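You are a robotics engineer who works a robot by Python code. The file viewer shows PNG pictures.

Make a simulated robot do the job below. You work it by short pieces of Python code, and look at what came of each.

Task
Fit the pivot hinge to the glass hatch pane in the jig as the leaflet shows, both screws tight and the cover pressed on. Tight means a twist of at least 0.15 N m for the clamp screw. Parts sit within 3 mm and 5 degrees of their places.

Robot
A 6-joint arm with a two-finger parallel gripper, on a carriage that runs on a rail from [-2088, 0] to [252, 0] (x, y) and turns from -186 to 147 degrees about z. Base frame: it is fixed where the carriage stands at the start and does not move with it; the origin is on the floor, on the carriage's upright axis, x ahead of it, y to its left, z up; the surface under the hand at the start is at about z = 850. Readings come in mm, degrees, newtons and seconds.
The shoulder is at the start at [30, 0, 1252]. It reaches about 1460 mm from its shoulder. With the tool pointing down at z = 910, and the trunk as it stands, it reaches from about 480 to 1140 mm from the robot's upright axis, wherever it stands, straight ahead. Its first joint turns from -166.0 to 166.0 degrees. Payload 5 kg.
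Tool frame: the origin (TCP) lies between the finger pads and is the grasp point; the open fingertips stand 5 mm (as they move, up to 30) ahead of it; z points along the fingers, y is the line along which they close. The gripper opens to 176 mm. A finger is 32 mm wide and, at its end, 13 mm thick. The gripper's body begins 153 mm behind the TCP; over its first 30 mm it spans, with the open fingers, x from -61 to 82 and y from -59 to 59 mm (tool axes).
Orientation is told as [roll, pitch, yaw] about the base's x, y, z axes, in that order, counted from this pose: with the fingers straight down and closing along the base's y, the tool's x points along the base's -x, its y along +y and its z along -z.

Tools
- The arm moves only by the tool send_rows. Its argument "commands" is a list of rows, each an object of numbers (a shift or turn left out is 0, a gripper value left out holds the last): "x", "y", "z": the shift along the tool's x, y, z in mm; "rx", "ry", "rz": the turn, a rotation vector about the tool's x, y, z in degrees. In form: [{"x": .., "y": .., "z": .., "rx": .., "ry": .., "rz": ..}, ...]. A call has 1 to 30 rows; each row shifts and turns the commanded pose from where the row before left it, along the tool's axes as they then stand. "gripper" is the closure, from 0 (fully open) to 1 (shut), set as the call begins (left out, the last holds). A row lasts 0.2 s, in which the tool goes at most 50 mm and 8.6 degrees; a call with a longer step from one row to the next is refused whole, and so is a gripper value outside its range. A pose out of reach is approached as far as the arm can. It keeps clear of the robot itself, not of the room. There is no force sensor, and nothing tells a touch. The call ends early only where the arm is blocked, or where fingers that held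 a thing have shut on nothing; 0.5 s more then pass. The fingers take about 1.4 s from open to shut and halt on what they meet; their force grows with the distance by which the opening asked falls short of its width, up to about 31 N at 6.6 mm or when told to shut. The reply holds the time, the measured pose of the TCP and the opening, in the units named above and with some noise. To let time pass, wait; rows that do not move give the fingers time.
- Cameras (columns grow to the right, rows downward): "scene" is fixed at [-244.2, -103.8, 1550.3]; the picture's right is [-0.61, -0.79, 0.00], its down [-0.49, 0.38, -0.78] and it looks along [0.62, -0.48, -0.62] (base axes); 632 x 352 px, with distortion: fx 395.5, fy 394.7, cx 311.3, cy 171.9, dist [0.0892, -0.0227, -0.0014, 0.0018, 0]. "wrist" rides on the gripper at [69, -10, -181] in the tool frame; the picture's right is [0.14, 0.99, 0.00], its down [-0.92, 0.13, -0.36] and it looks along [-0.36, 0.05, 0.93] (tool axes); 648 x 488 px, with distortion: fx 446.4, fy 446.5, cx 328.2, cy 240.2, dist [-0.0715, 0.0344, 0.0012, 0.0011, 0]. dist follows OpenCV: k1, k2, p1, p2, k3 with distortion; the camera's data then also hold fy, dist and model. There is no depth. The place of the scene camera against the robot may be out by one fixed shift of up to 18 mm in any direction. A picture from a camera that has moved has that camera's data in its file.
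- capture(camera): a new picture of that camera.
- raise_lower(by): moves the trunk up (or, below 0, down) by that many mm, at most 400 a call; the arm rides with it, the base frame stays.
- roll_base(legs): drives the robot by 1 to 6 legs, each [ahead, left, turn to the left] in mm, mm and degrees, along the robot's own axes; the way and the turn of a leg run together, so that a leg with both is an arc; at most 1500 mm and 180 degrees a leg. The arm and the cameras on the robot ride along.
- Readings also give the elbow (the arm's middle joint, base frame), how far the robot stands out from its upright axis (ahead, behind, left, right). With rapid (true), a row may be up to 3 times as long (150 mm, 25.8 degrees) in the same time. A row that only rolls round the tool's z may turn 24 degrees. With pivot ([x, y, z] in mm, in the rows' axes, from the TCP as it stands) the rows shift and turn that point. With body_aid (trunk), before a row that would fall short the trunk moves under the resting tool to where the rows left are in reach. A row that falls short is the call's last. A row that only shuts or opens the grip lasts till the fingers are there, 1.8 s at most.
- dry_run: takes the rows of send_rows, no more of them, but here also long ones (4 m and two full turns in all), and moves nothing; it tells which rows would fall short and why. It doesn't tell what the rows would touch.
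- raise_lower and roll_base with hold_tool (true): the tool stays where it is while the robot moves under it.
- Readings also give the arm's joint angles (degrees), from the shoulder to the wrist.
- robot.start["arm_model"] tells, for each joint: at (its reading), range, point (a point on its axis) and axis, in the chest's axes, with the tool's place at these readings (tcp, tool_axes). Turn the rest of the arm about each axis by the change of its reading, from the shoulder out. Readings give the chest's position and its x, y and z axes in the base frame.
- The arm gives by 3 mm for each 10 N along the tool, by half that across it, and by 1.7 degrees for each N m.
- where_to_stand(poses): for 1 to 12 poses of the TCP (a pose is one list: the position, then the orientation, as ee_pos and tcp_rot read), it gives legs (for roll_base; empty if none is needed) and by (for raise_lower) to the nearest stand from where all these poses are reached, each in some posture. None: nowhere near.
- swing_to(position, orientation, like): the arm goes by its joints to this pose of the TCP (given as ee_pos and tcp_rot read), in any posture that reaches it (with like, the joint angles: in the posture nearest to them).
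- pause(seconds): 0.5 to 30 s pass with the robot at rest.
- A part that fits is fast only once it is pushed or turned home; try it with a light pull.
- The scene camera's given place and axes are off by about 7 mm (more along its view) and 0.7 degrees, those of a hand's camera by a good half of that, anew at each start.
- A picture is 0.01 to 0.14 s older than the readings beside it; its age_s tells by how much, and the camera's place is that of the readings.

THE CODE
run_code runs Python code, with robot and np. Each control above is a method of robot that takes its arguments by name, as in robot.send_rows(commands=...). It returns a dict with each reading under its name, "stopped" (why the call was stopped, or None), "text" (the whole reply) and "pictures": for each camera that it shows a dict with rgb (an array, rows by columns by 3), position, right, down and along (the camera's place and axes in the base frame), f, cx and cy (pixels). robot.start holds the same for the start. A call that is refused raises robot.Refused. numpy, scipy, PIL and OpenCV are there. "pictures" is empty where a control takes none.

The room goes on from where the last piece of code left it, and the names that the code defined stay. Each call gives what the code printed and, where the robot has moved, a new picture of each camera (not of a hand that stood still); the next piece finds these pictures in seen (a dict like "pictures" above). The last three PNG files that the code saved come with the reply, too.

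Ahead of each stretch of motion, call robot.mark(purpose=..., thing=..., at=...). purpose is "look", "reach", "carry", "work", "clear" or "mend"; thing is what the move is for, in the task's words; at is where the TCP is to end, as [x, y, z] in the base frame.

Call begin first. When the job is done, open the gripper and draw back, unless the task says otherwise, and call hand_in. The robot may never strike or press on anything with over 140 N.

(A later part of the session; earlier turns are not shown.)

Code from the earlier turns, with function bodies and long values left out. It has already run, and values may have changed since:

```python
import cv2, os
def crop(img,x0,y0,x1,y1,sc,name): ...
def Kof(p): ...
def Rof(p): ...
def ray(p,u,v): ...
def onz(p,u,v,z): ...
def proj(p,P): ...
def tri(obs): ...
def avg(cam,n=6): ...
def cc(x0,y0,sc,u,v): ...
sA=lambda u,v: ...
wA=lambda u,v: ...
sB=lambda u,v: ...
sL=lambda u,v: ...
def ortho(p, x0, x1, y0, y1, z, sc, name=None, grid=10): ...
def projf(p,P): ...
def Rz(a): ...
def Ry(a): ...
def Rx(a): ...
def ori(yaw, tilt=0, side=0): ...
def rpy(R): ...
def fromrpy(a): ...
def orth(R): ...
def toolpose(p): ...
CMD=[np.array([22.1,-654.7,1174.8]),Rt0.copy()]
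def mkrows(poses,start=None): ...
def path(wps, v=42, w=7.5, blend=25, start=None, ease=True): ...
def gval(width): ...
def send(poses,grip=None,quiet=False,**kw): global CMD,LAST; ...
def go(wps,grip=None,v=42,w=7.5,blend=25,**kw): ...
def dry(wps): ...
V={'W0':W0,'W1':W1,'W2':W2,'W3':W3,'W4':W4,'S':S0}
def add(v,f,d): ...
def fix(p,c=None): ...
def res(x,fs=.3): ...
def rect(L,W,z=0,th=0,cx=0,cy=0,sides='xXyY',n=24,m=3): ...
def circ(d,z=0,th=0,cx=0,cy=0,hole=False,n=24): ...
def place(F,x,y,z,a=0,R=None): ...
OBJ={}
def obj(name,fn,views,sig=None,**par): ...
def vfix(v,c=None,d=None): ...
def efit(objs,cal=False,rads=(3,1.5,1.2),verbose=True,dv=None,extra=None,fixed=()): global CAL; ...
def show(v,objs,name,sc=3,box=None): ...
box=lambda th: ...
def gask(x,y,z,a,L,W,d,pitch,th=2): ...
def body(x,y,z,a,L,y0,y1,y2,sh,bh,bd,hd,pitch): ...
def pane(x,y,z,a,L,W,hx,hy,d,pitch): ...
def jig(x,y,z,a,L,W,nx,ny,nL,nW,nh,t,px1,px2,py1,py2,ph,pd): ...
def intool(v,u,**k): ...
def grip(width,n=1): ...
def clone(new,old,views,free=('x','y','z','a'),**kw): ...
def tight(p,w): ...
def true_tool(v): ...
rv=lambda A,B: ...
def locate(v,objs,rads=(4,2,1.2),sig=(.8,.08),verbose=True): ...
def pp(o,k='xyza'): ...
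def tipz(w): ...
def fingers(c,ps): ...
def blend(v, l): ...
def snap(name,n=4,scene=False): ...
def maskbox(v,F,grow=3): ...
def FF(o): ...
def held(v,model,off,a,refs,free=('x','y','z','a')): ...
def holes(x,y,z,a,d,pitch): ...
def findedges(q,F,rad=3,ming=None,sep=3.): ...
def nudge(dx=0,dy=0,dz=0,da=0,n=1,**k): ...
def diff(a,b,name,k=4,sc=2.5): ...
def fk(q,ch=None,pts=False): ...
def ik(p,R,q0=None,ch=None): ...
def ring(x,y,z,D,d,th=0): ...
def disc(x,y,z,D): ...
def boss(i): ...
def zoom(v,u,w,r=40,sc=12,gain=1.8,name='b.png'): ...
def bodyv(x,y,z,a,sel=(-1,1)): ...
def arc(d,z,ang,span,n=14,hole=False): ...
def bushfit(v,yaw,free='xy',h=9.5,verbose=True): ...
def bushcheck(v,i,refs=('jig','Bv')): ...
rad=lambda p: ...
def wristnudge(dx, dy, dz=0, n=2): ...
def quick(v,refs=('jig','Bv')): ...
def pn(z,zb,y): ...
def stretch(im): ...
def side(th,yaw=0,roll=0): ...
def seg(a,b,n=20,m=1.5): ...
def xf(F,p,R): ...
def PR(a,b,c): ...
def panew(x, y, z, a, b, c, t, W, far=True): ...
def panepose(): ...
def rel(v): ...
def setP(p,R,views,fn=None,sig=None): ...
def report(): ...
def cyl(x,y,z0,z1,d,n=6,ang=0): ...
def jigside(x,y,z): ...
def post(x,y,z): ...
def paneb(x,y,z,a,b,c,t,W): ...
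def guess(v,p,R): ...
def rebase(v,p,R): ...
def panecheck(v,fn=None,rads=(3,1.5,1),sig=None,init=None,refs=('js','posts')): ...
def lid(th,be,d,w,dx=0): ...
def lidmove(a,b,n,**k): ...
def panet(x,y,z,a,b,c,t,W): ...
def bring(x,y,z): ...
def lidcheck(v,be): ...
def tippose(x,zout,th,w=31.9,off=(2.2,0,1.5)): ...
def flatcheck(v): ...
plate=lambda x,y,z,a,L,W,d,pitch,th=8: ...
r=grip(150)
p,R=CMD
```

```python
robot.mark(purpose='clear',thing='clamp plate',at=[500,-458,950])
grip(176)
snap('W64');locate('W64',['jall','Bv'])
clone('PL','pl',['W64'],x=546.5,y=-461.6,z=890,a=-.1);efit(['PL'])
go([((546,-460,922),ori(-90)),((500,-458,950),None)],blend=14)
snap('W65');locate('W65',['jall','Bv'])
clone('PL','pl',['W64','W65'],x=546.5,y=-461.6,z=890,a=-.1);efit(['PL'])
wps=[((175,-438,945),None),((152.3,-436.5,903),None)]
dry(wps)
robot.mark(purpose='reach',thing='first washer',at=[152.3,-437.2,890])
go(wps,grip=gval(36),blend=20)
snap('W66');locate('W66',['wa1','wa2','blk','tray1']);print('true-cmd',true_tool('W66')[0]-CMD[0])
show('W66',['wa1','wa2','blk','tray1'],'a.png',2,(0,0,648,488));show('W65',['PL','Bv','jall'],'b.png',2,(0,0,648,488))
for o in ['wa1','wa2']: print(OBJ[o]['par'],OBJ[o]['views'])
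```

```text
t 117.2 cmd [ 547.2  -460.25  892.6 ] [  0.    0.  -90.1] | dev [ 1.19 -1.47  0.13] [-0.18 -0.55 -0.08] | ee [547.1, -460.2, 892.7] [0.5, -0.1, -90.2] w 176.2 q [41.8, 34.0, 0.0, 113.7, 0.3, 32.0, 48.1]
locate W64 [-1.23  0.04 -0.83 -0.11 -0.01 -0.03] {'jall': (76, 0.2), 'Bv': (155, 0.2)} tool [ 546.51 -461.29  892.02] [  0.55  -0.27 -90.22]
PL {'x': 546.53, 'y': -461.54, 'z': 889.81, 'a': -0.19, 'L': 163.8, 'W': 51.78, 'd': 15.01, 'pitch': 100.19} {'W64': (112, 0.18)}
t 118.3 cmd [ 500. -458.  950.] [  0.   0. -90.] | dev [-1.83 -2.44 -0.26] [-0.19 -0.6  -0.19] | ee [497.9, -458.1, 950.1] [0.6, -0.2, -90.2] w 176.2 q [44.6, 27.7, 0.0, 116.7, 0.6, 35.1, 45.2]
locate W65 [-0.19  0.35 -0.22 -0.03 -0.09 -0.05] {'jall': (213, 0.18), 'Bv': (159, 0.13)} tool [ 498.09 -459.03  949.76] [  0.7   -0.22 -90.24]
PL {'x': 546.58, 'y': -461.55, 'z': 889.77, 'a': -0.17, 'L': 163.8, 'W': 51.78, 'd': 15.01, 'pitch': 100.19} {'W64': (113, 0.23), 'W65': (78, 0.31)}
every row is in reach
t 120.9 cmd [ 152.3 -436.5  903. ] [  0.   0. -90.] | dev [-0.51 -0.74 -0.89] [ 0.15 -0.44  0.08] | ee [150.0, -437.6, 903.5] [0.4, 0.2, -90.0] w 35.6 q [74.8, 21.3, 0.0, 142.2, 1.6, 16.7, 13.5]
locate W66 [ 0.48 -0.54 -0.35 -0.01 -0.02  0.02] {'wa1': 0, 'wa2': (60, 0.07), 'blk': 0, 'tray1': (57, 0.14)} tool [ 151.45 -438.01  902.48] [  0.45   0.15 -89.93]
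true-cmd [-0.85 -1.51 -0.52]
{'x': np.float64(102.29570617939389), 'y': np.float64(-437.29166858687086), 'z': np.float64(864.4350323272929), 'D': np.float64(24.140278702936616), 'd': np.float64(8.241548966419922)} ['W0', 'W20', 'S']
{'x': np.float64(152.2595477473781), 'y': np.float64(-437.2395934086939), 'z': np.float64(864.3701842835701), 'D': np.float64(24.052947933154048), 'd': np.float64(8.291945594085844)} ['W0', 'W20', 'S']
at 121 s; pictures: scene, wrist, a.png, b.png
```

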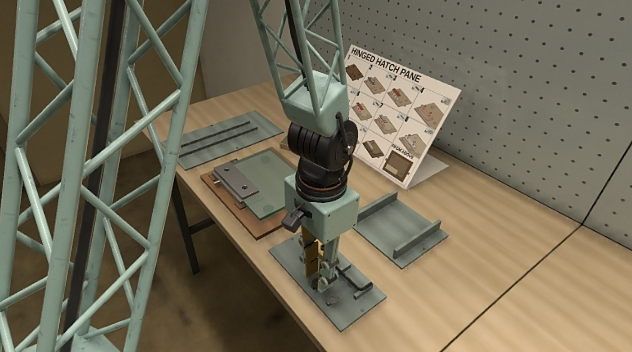

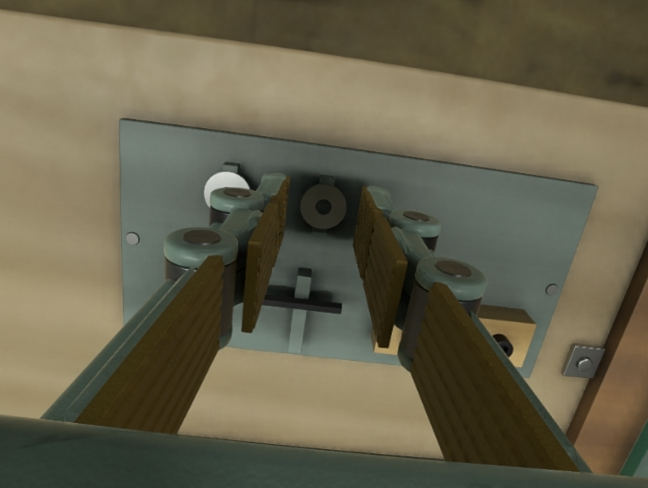

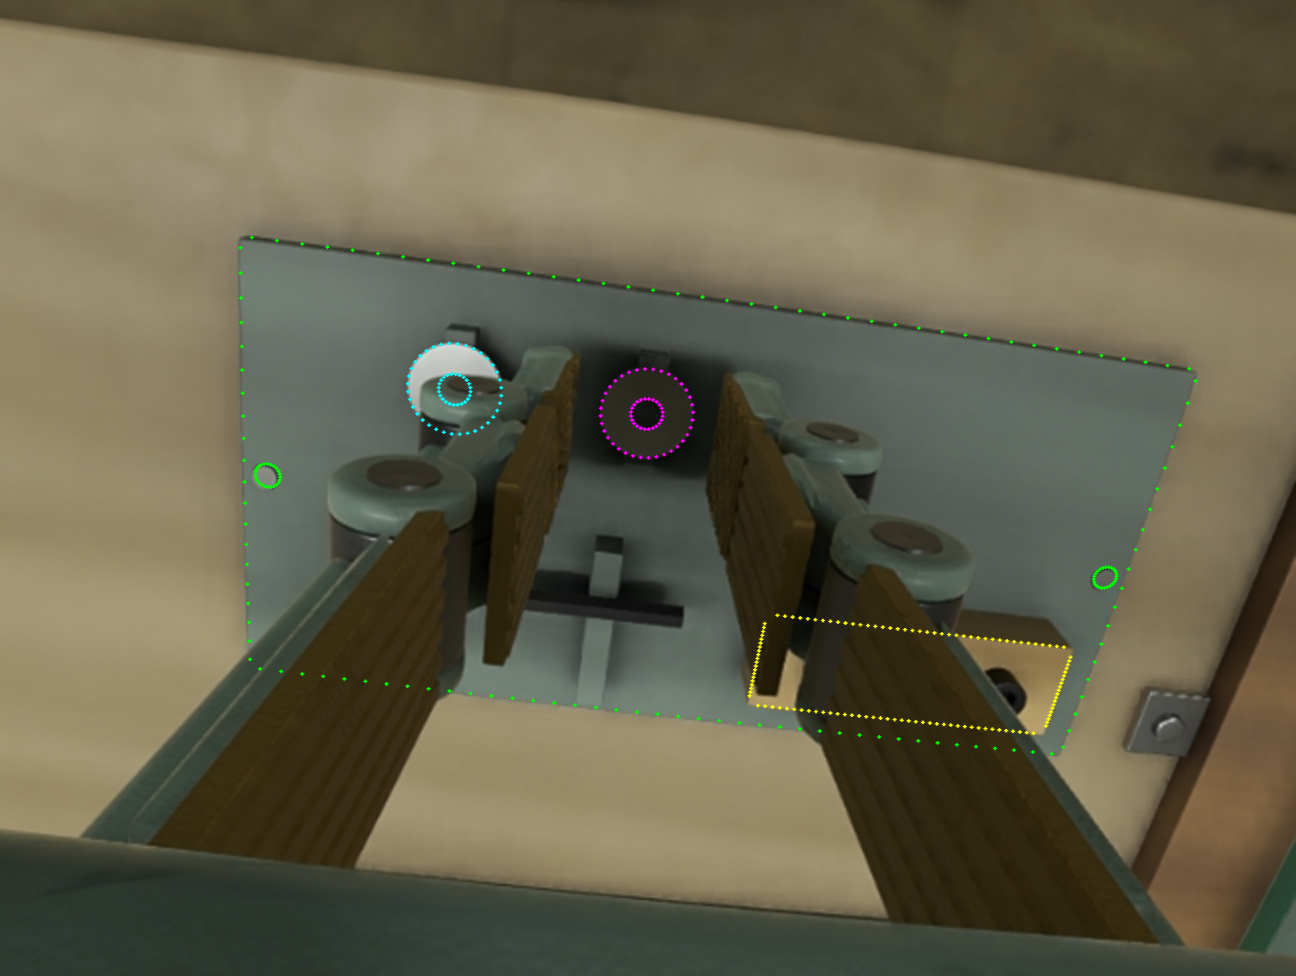

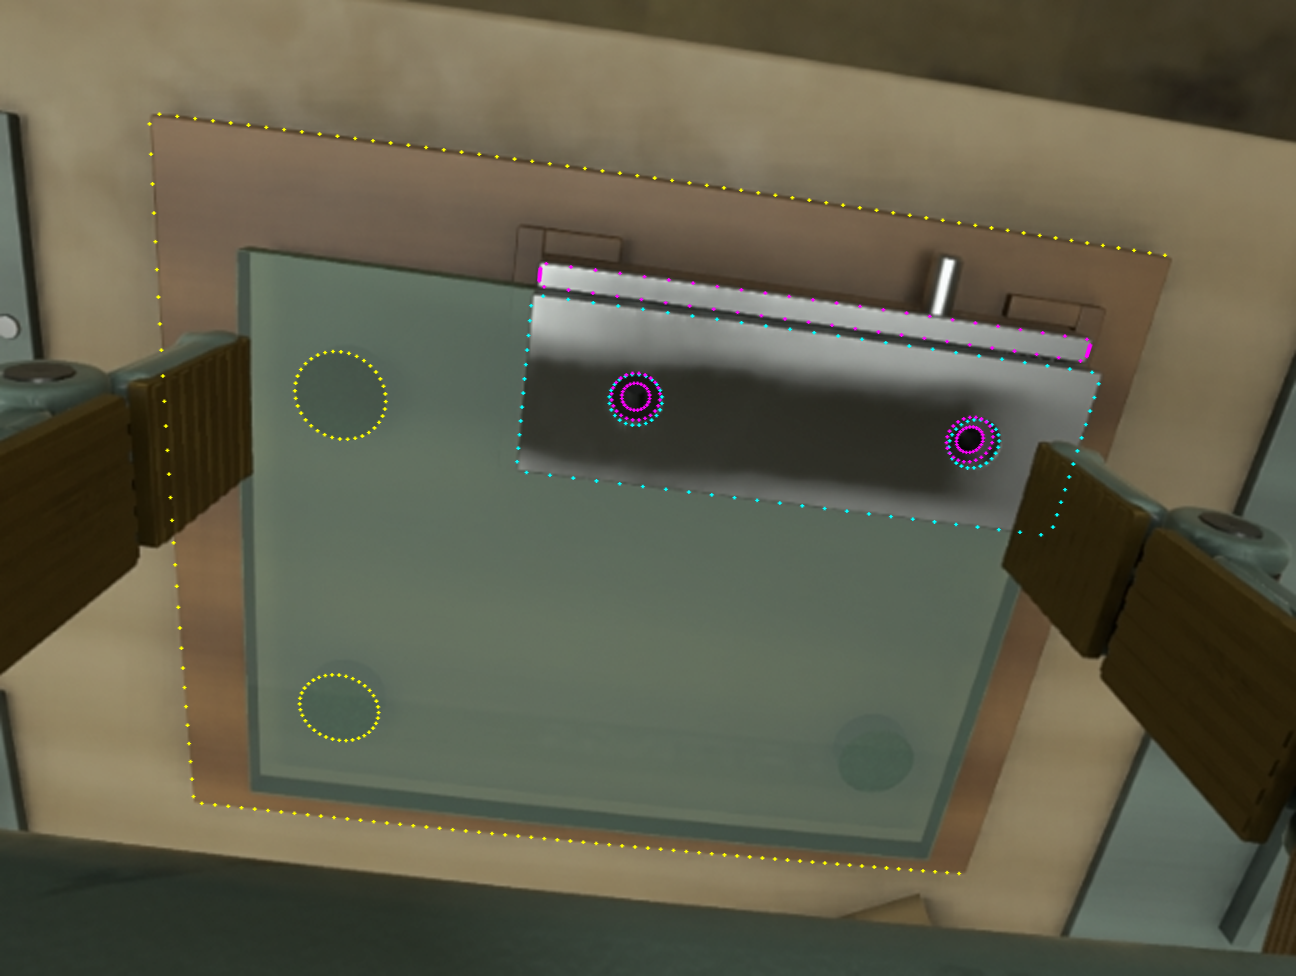

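```python
go([((153.1,-435.9,890.5),None)])
snap('W67');locate('W67',['wa2','tray1']);print('true-cmd',true_tool('W67')[0]-CMD[0])
tz=true_tool('W67')[0][2];print('tip at 24:',tz-tipz(24))
crop(np.clip(V['W67']['rgbf']*2,0,255).astype(np.uint8),240,150,410,280,7,'a.png')
```

```text
t 121.5 cmd [ 153.1 -435.9  890.5] [  0.   0. -90.] | dev [-0.11 -2.73 -0.05] [ 0.08 -0.23  0.14] | ee [152.2, -436.1, 891.6] [0.1, 0.2, -89.9] w 35.6 q [74.5, 22.7, 0.0, 142.6, 0.8, 14.9, 14.7]
locate W67 [-0.07 -0.95 -1.01  0.02  0.02 -0.05] {'wa2': (60, 0.08), 'tray1': (68, 0.18)} tool [ 152.41 -438.25  889.98] [  0.17   0.14 -89.93]
true-cmd [-0.69 -2.35 -0.52]
tip at 24: 861.2392470977234
at 121 s; pictures: scene, wrist, a.png
```

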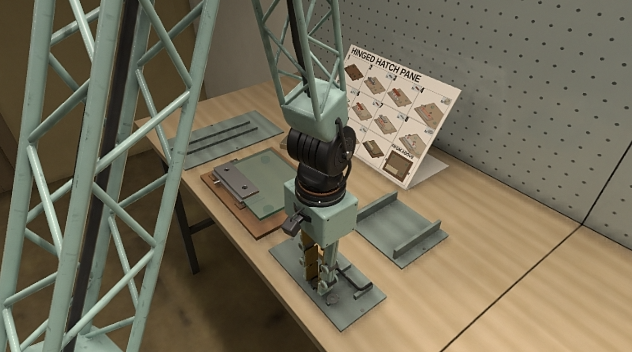

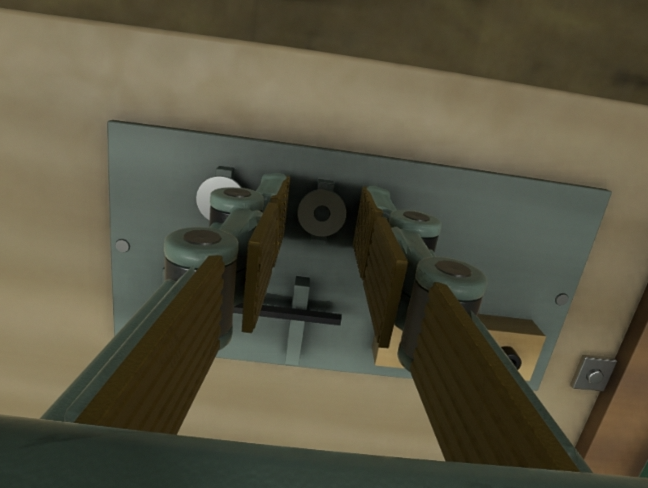

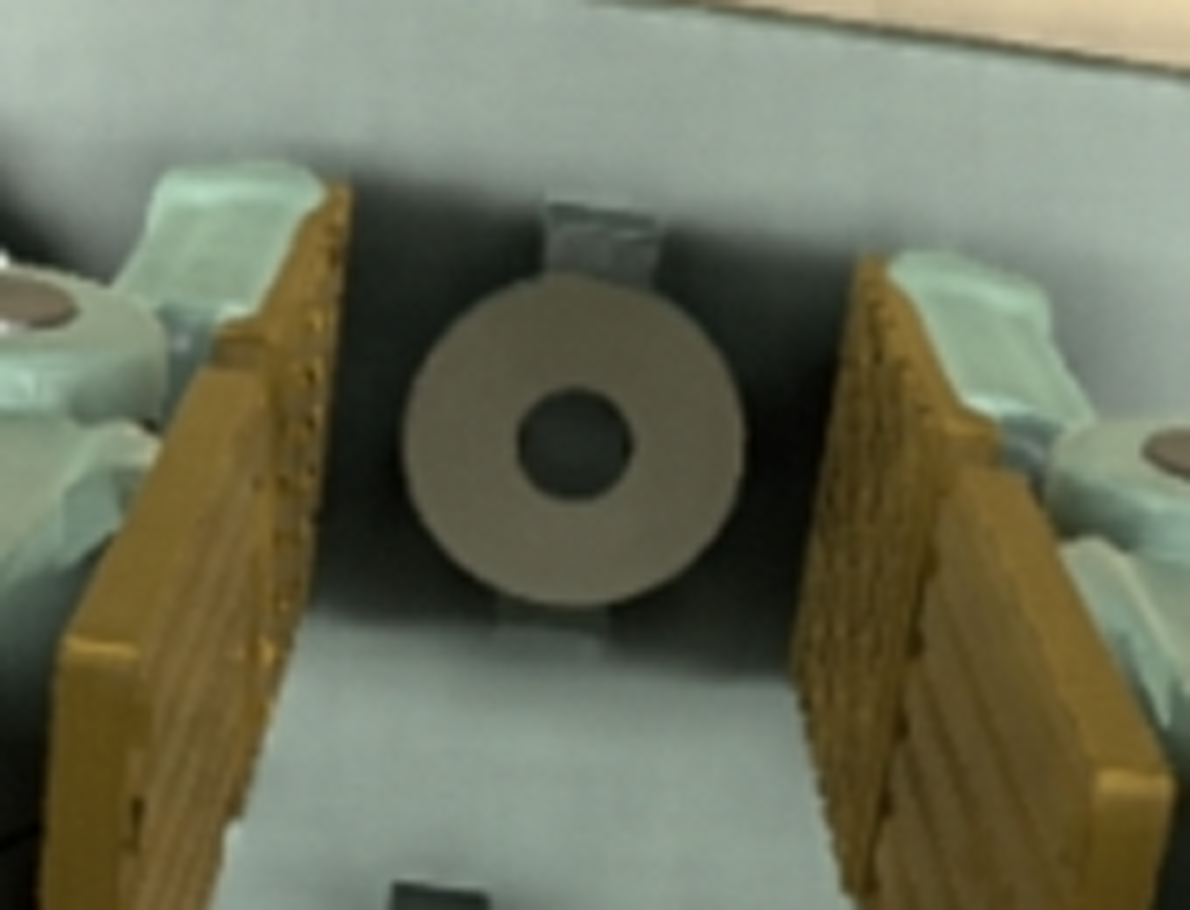

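```python
r=grip(20.5)
snap('W68')
if 21.5<r['grip_width']<25.5:
    robot.mark(purpose='carry',thing='first washer',at=[596.5,-461.5,919])
    go([((153.1,-435.9,912),None),((185,-437,945),None),((580,-459.5,942),None),((597.1,-460.4,922),None)],blend=14)
    snap('W69');locate('W69',['jall','PL']);held('W69','wa2',(0,1,-25.6),0,['jall','PL'],free=('x','y','z')) if False else None
    show('W69',['jall','Bv','PL'],'a.png',2,(0,0,648,488))
    crop(np.clip(V['W69']['rgbf']*2,0,255).astype(np.uint8),240,150,410,280,7,'b.png')
crop(np.clip(V['W68']['rgbf']*2,0,255).astype(np.uint8),240,150,410,280,7,'c.png')
```

```text
t 122.1 cmd [ 153.1 -435.9  890.5] [  0.   0. -90.] | dev [-0.44 -2.09 -0.49] [ 0.11 -0.18 -0.02] | ee [153.2, -437.0, 890.5] [0.1, 0.2, -89.9] w 24.2 q [74.5, 22.7, 0.0, 142.6, 0.8, 14.8, 14.7]
t 125.4 cmd [ 597.1 -460.4  922. ] [  0.   0. -90.] | dev [-0.26 -1.08 -0.67] [-0.15 -0.21  0.14] | ee [596.0, -460.1, 921.3] [0.0, 0.0, -89.9] w 24.2 q [39.1, 34.2, 0.0, 107.6, -0.1, 38.1, 50.9]
locate W69 [-0.51  0.19 -0.14 -0.08  0.07 -0.05] {'jall': (52, 0.08), 'PL': (67, 0.13)} tool [ 595.62 -460.85  921.26] [  0.08  -0.18 -89.92]
at 125 s; pictures: scene, wrist, a.png, b.png, c.png
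```

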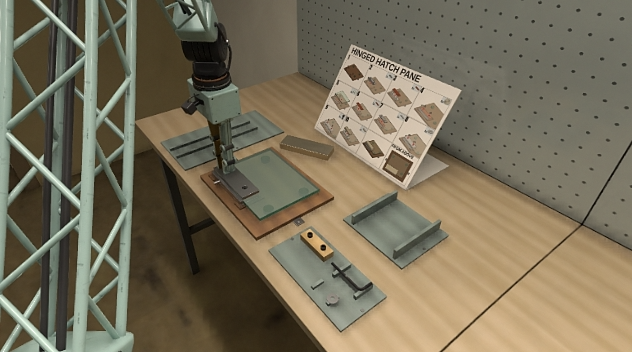

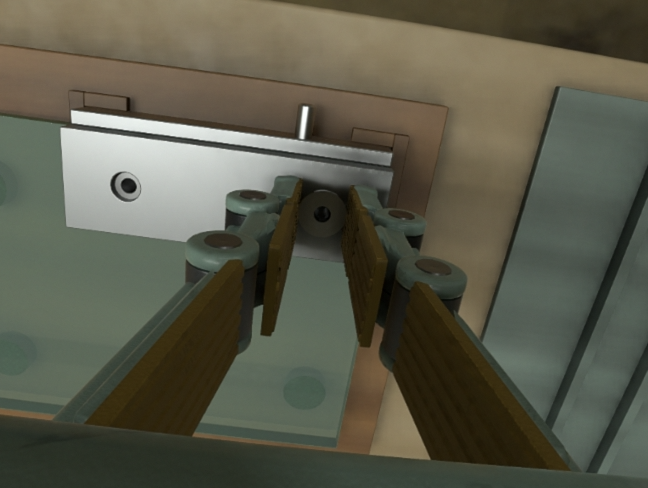

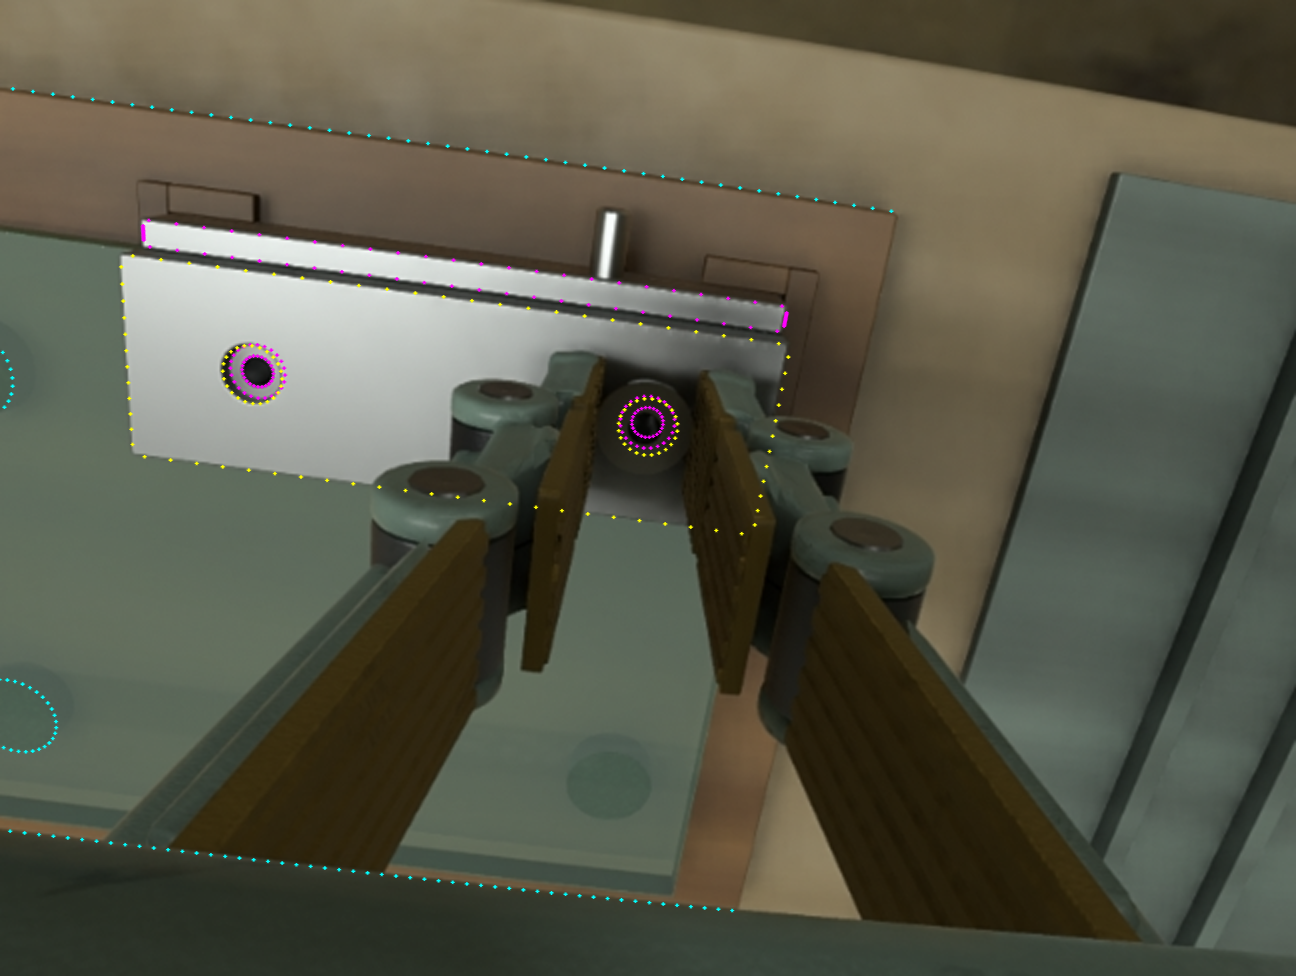

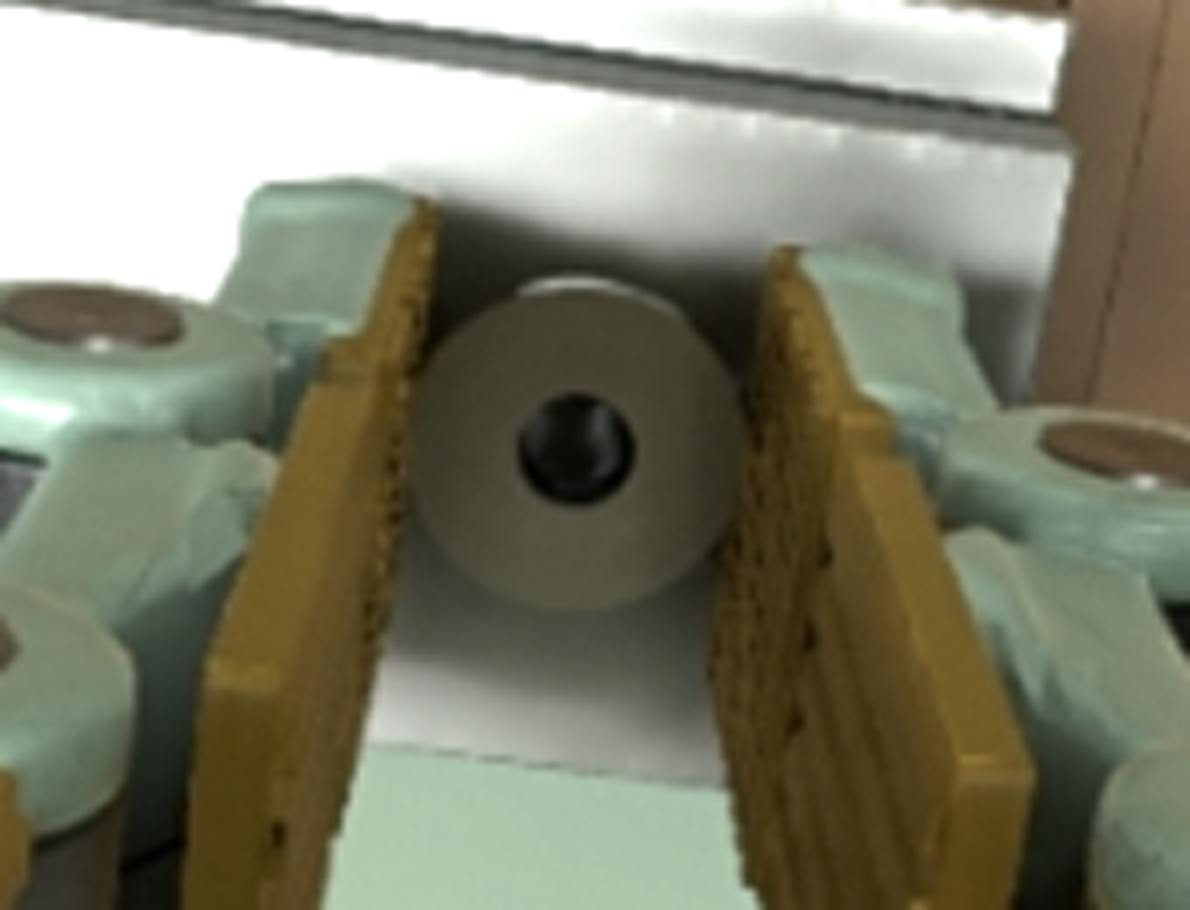

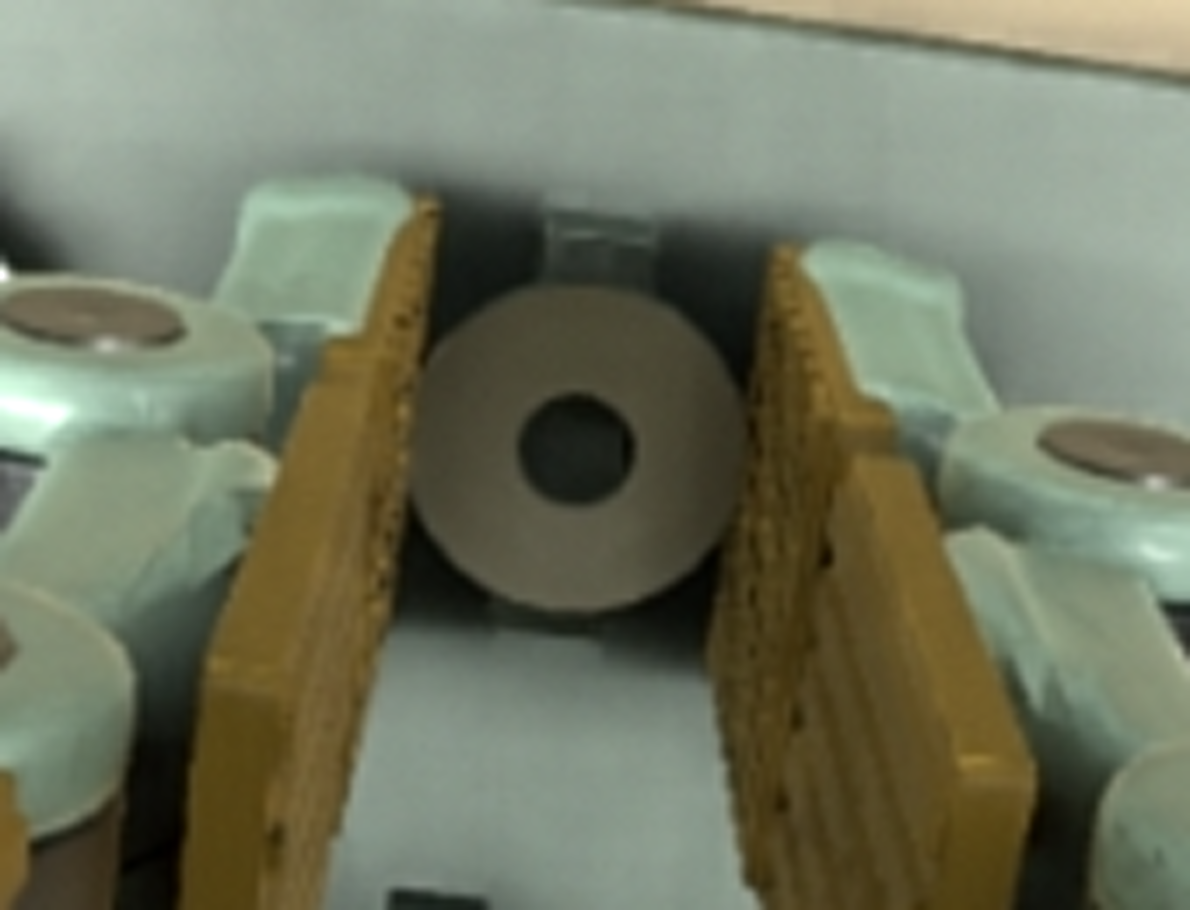

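```python
def loc2(v,refs=('jall','PL','Bv'),r=27,c=(322,214),**k):
    m=V[v]['mask'];m2=m.copy();cv2.circle(m2,c,r,1,-1);V[v]['mask']=m2;locate(v,list(refs),**k);V[v]['mask']=m
    print('true-cmd',true_tool(v)[0]-V[v]['log'][0])
def wfit(v,z,xy,name='h'):
    clone(name,'wa2',[v],free=('x','y'),x=xy[0],y=xy[1],z=z);efit([name],rads=(3,1.5,1));return pp(name,'xyz')
loc2('W68',['tray1']);w=wfit('W68',864.37,(152.3,-437.3));p,R=true_tool('W68');woff=R.T@(w-p);print('woff',woff)
loc2('W69',sig=(1.2,.15));p,R=true_tool('W69');e=p+R@woff;w=wfit('W69',e[2],e);print(e,w,'boss',boss(1),'err',w-boss(1))
show('W69',['jall','Bv','PL','h'],'a.png',4,(50,80,410,280))
```

```text
locate W68 [ 0.26  0.23 -1.1   0.    0.04  0.05] {'tray1': (89, 0.14)} tool [ 153.13 -437.24  889.15] [  0.12   0.14 -89.93]
true-cmd [ 0.03 -1.34 -1.35]
h {'x': 153.12, 'y': -436.33, 'z': 864.37, 'D': 24.05, 'd': 8.29} {'W68': (48, 0.12)}
woff [ 0.85 -0.07 24.78]
locate W69 [-0.24  1.38  0.39 -0.34  0.01 -0.06] {'jall': (52, 0.15), 'PL': (69, 0.2), 'Bv': (120, 0.15)} tool [ 596.08 -460.5   922.11] [  0.14  -0.44 -89.94]
true-cmd [-1.02 -0.1   0.11]
h {'x': 596.06, 'y': -459.86, 'z': 897.32, 'D': 24.05, 'd': 8.29} {'W69': (48, 0.08)}
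[ 596.07 -459.85  897.32] [ 596.06 -459.86  897.32] boss [ 596.5  -461.49  886.5 ] err [-0.44  1.63 10.82]
at 125 s; pictures: a.png
```

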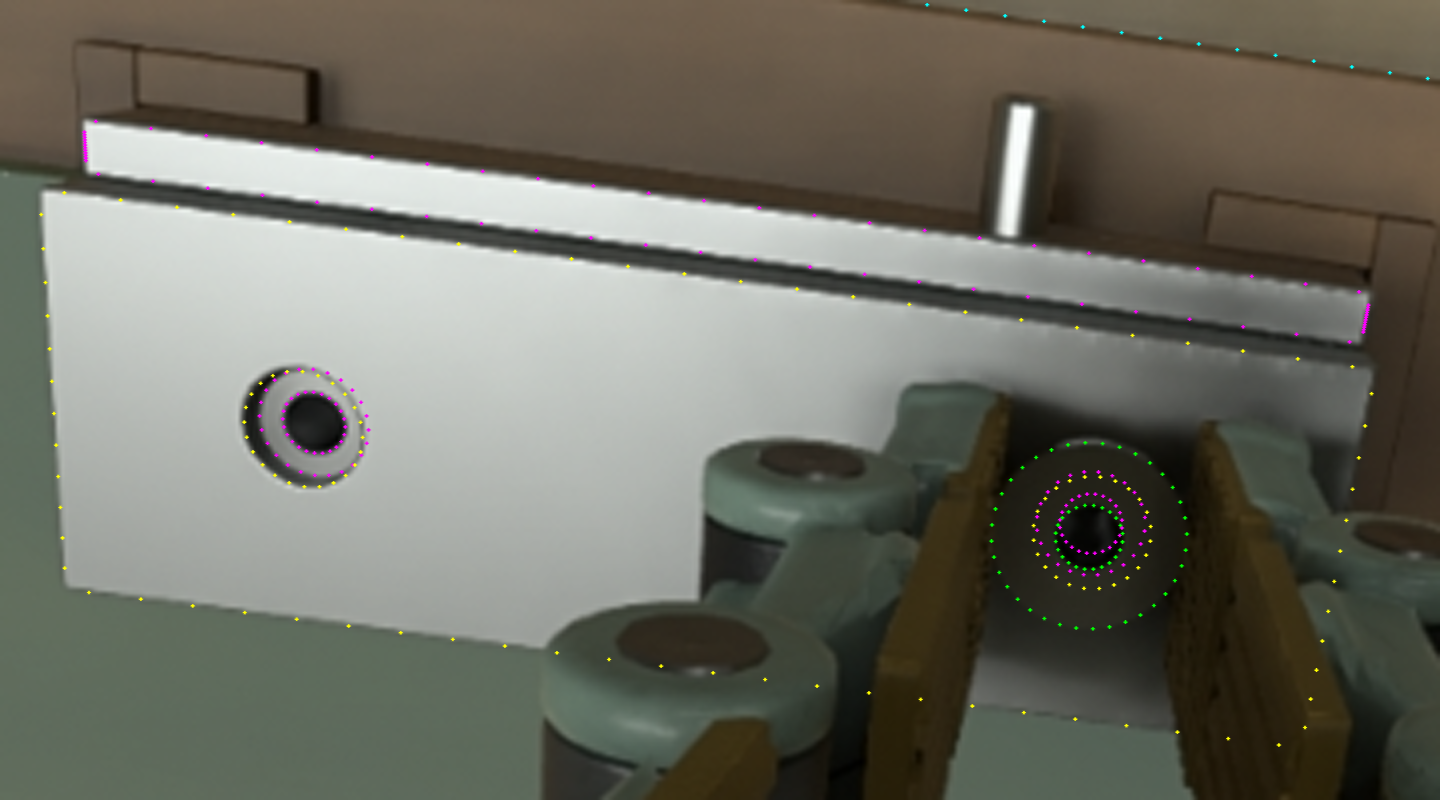

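```python
woff[2]=25.2
nudge(.5,-1.4,-2.8,n=2)
snap('W70');loc2('W70',sig=(1.2,.1));p,R=true_tool('W70');e=p+R@woff;w=wfit('W70',e[2],e);print(e,w,'boss',boss(1),'err',w-boss(1))
show('W70',['jall','Bv','PL','h'],'a.png',4,(50,80,410,280))
```

```text
t 126.0 cmd [ 597.6 -461.8  919.2] [  0.   0. -90.] | dev [-1.73 -0.71  0.77] [-0.03 -0.16 -0.02] | ee [597.3, -462.4, 921.2] [0.0, 0.1, -90.0] w 24.2 q [39.2, 34.4, 0.0, 107.4, 0.1, 38.1, 50.7]
locate W70 [-0.61  0.5  -0.28 -0.1  -0.08  0.03] {'jall': (54, 0.23), 'PL': (62, 0.31), 'Bv': (120, 0.16)} tool [ 596.27 -462.26  920.43] [  0.19  -0.09 -89.98]
true-cmd [-1.33 -0.46  1.23]
h {'x': 596.29, 'y': -461.58, 'z': 895.23, 'D': 24.05, 'd': 8.29} {'W70': (48, 0.13)}
[ 596.28 -461.45  895.23] [ 596.29 -461.58  895.23] boss [ 596.5  -461.49  886.5 ] err [-0.21 -0.09  8.73]
at 126 s; pictures: scene, wrist, a.png
```

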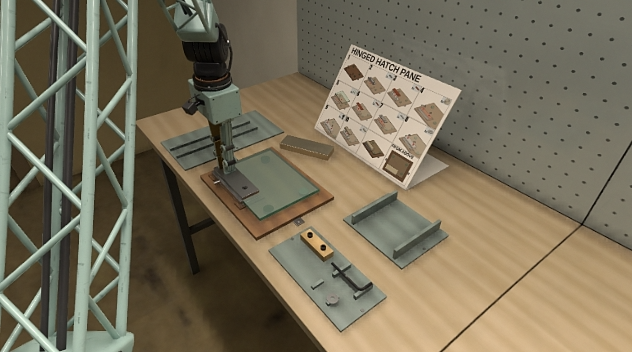

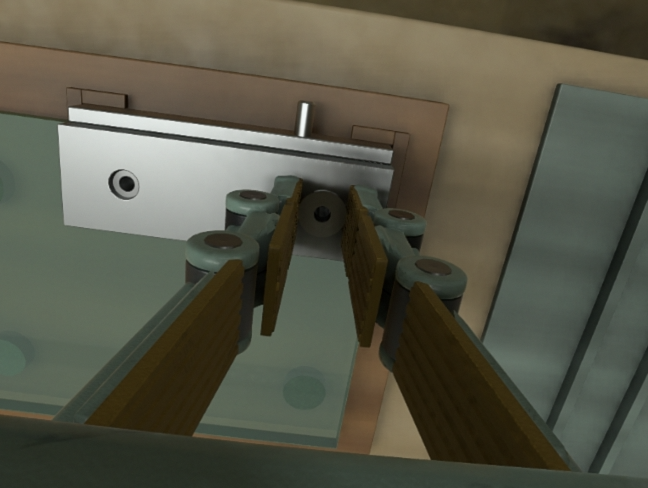

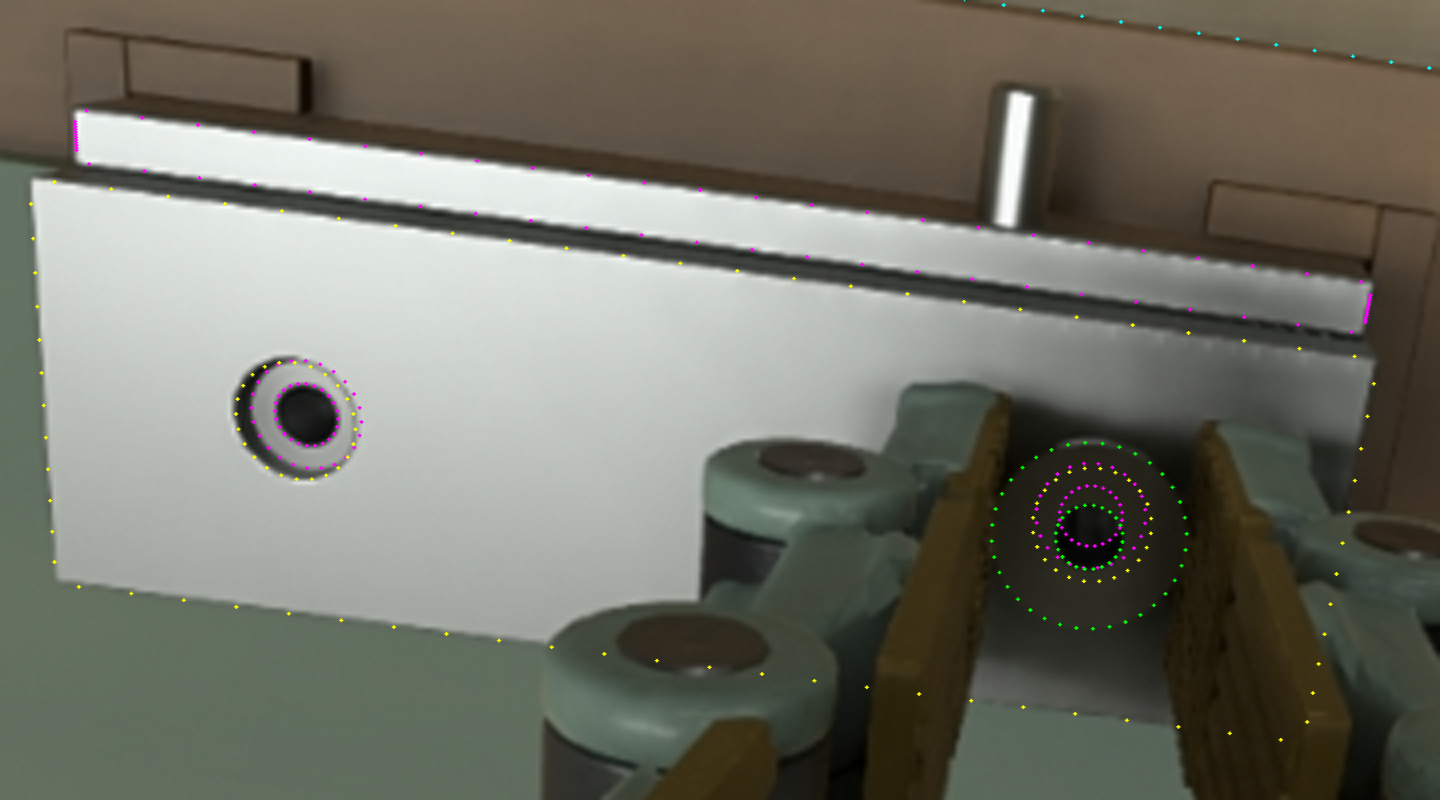

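```python
nudge(.15,0,-1.3,n=1)
snap('W71');loc2('W71',sig=(1.2,.1));p,R=true_tool('W71');e=p+R@woff;w=wfit('W71',e[2],e);print(e,w,'boss',boss(1),'err',w-boss(1))
diff('W70','W71','a.png')
```

```text
t 126.3 cmd [ 597.75 -461.8   917.9 ] [  0.   0. -90.] | dev [-1.9  -0.76  2.06] [-0.11 -0.16 -0.03] | ee [597.3, -462.5, 921.1] [0.0, 0.0, -90.0] w 24.2 q [39.2, 34.4, 0.0, 107.4, 0.0, 38.0, 50.8]
locate W71 [-0.57  0.54 -0.77 -0.11 -0.02  0.03] {'jall': (54, 0.15), 'PL': (68, 0.3), 'Bv': (120, 0.12)} tool [ 596.12 -462.36  919.9 ] [  0.14  -0.19 -89.99]
true-cmd [-1.63 -0.56  2.  ]
h {'x': 596.12, 'y': -461.73, 'z': 894.69, 'D': 24.05, 'd': 8.29} {'W71': (48, 0.12)}
[ 596.11 -461.59  894.69] [ 596.12 -461.73  894.69] boss [ 596.5  -461.49  886.5 ] err [-0.38 -0.24  8.19]
at 126 s; pictures: scene, wrist, a.png
```

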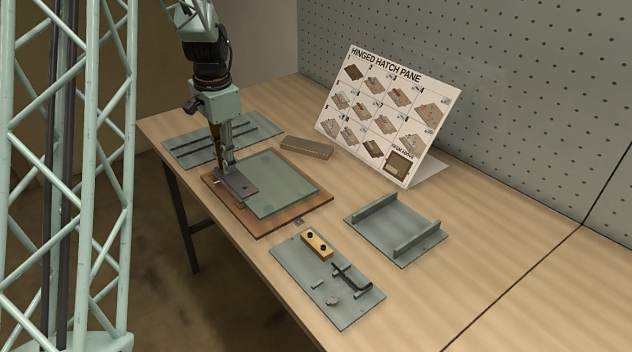

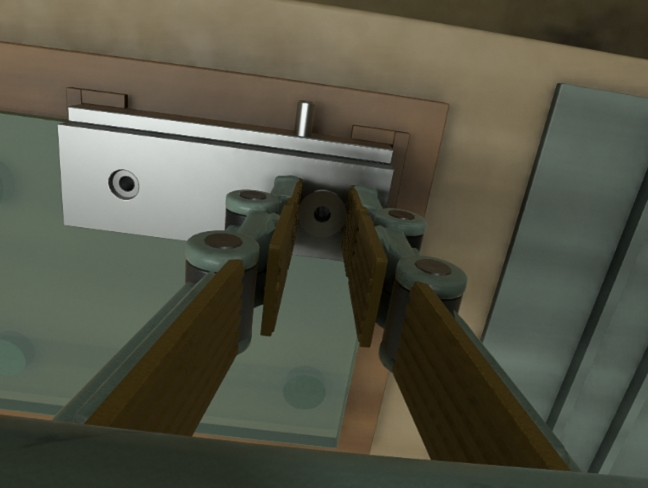

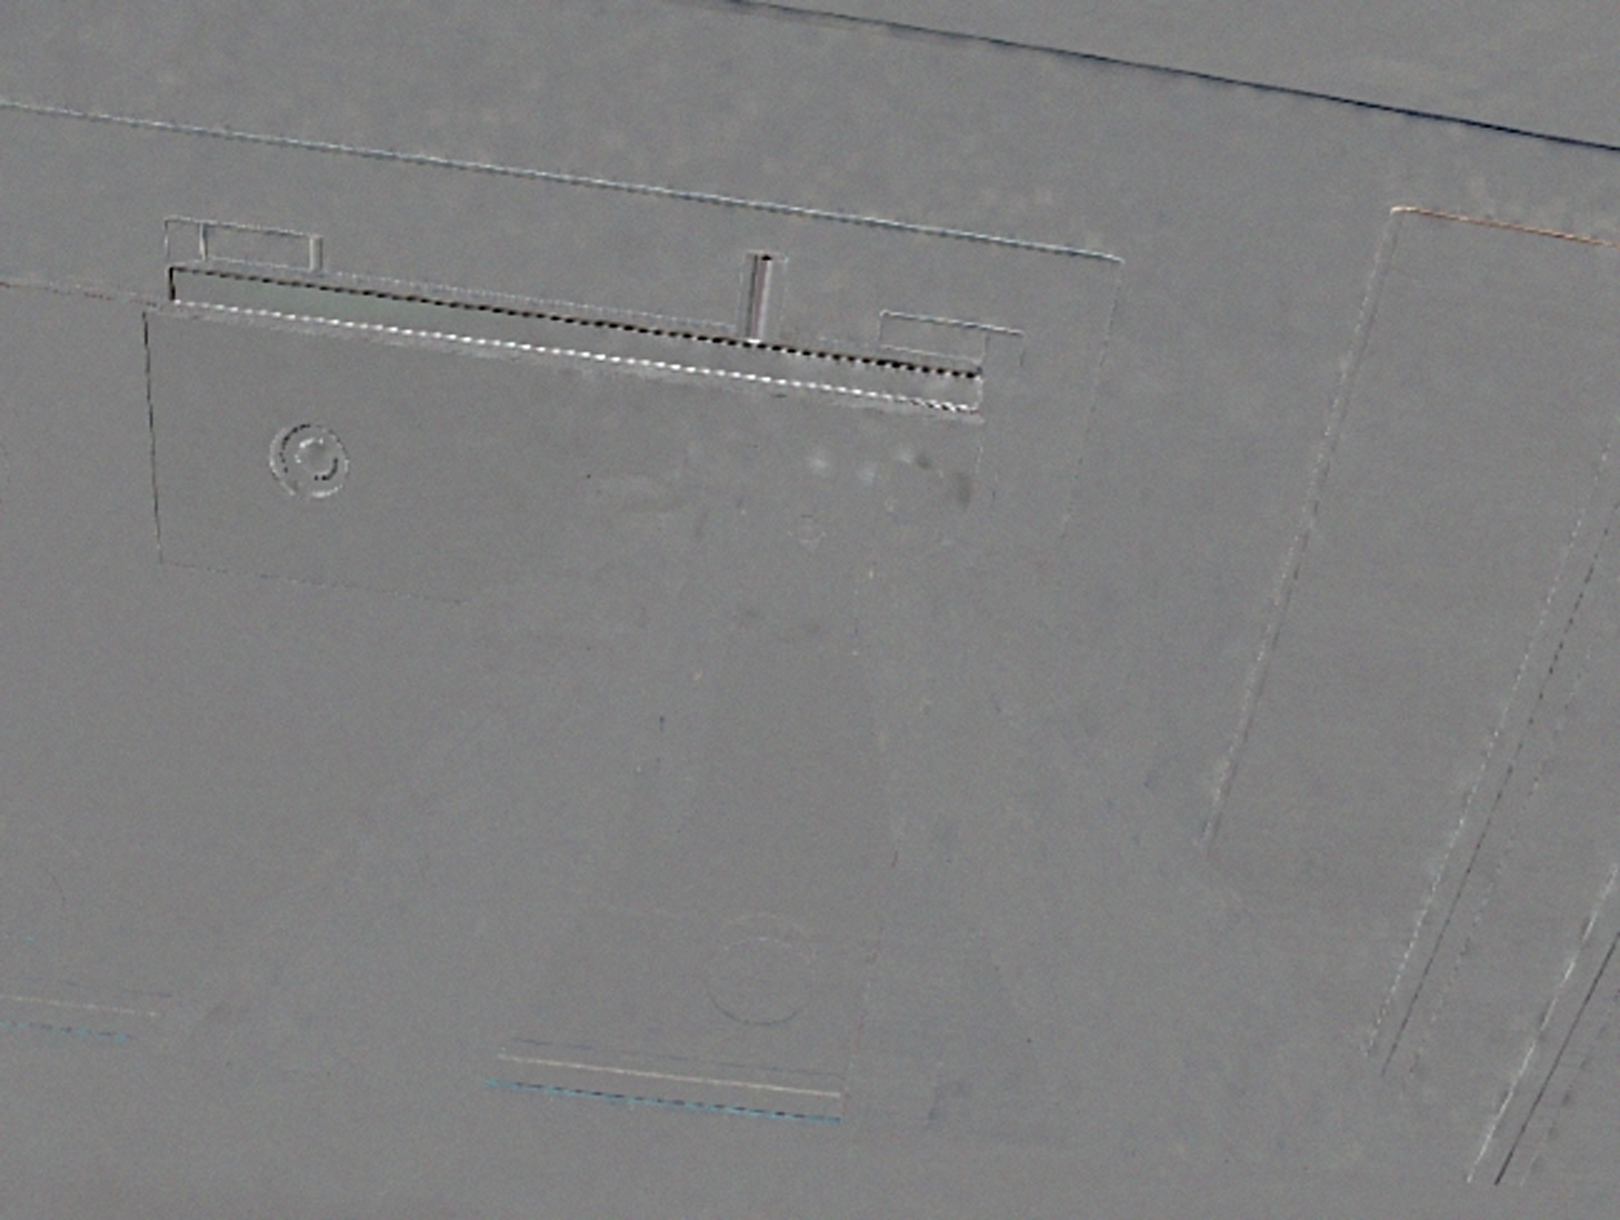

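```python
robot.mark(purpose='clear',thing='first washer',at=[597.6,-461.8,920])
nudge(-.1,0,1.8,n=2,grip=gval(35))
snap('W72');loc2('W72',sig=(1.2,.1));w=wfit('W72',891.9,boss(1),'WB');print(w,'boss',boss(1),'err',w-boss(1))
crop(np.clip(V['W72']['rgbf']*2,0,255).astype(np.uint8),240,150,410,280,7,'b.png')
show('W72',['jall','Bv','PL','WB'],'a.png',4,(50,80,410,280))
```

```text
t 127.4 cmd [ 597.65 -461.8   919.7 ] [  0.   0. -90.] | dev [-0.45 -0.17  0.48] [-0.15  0.05  0.05] | ee [597.6, -462.5, 921.7] [-0.1, 0.0, -90.0] w 34.8 q [39.1, 34.4, 0.0, 107.3, -0.2, 38.3, 51.0]
locate W72 [-0.73  0.58 -0.22 -0.18 -0.03 -0.05] {'jall': (51, 0.25), 'PL': (69, 0.24), 'Bv': (120, 0.16)} tool [ 596.71 -462.25  920.94] [ -0.03  -0.28 -90.01]
true-cmd [-0.94 -0.45  1.24]
WB {'x': 596.06, 'y': -461.75, 'z': 891.9, 'D': 24.05, 'd': 8.29} {'W72': (48, 0.16)}
[ 596.06 -461.75  891.9 ] boss [ 596.5  -461.49  886.5 ] err [-0.44 -0.26  5.4 ]
at 127 s; pictures: scene, wrist, b.png, a.png
```

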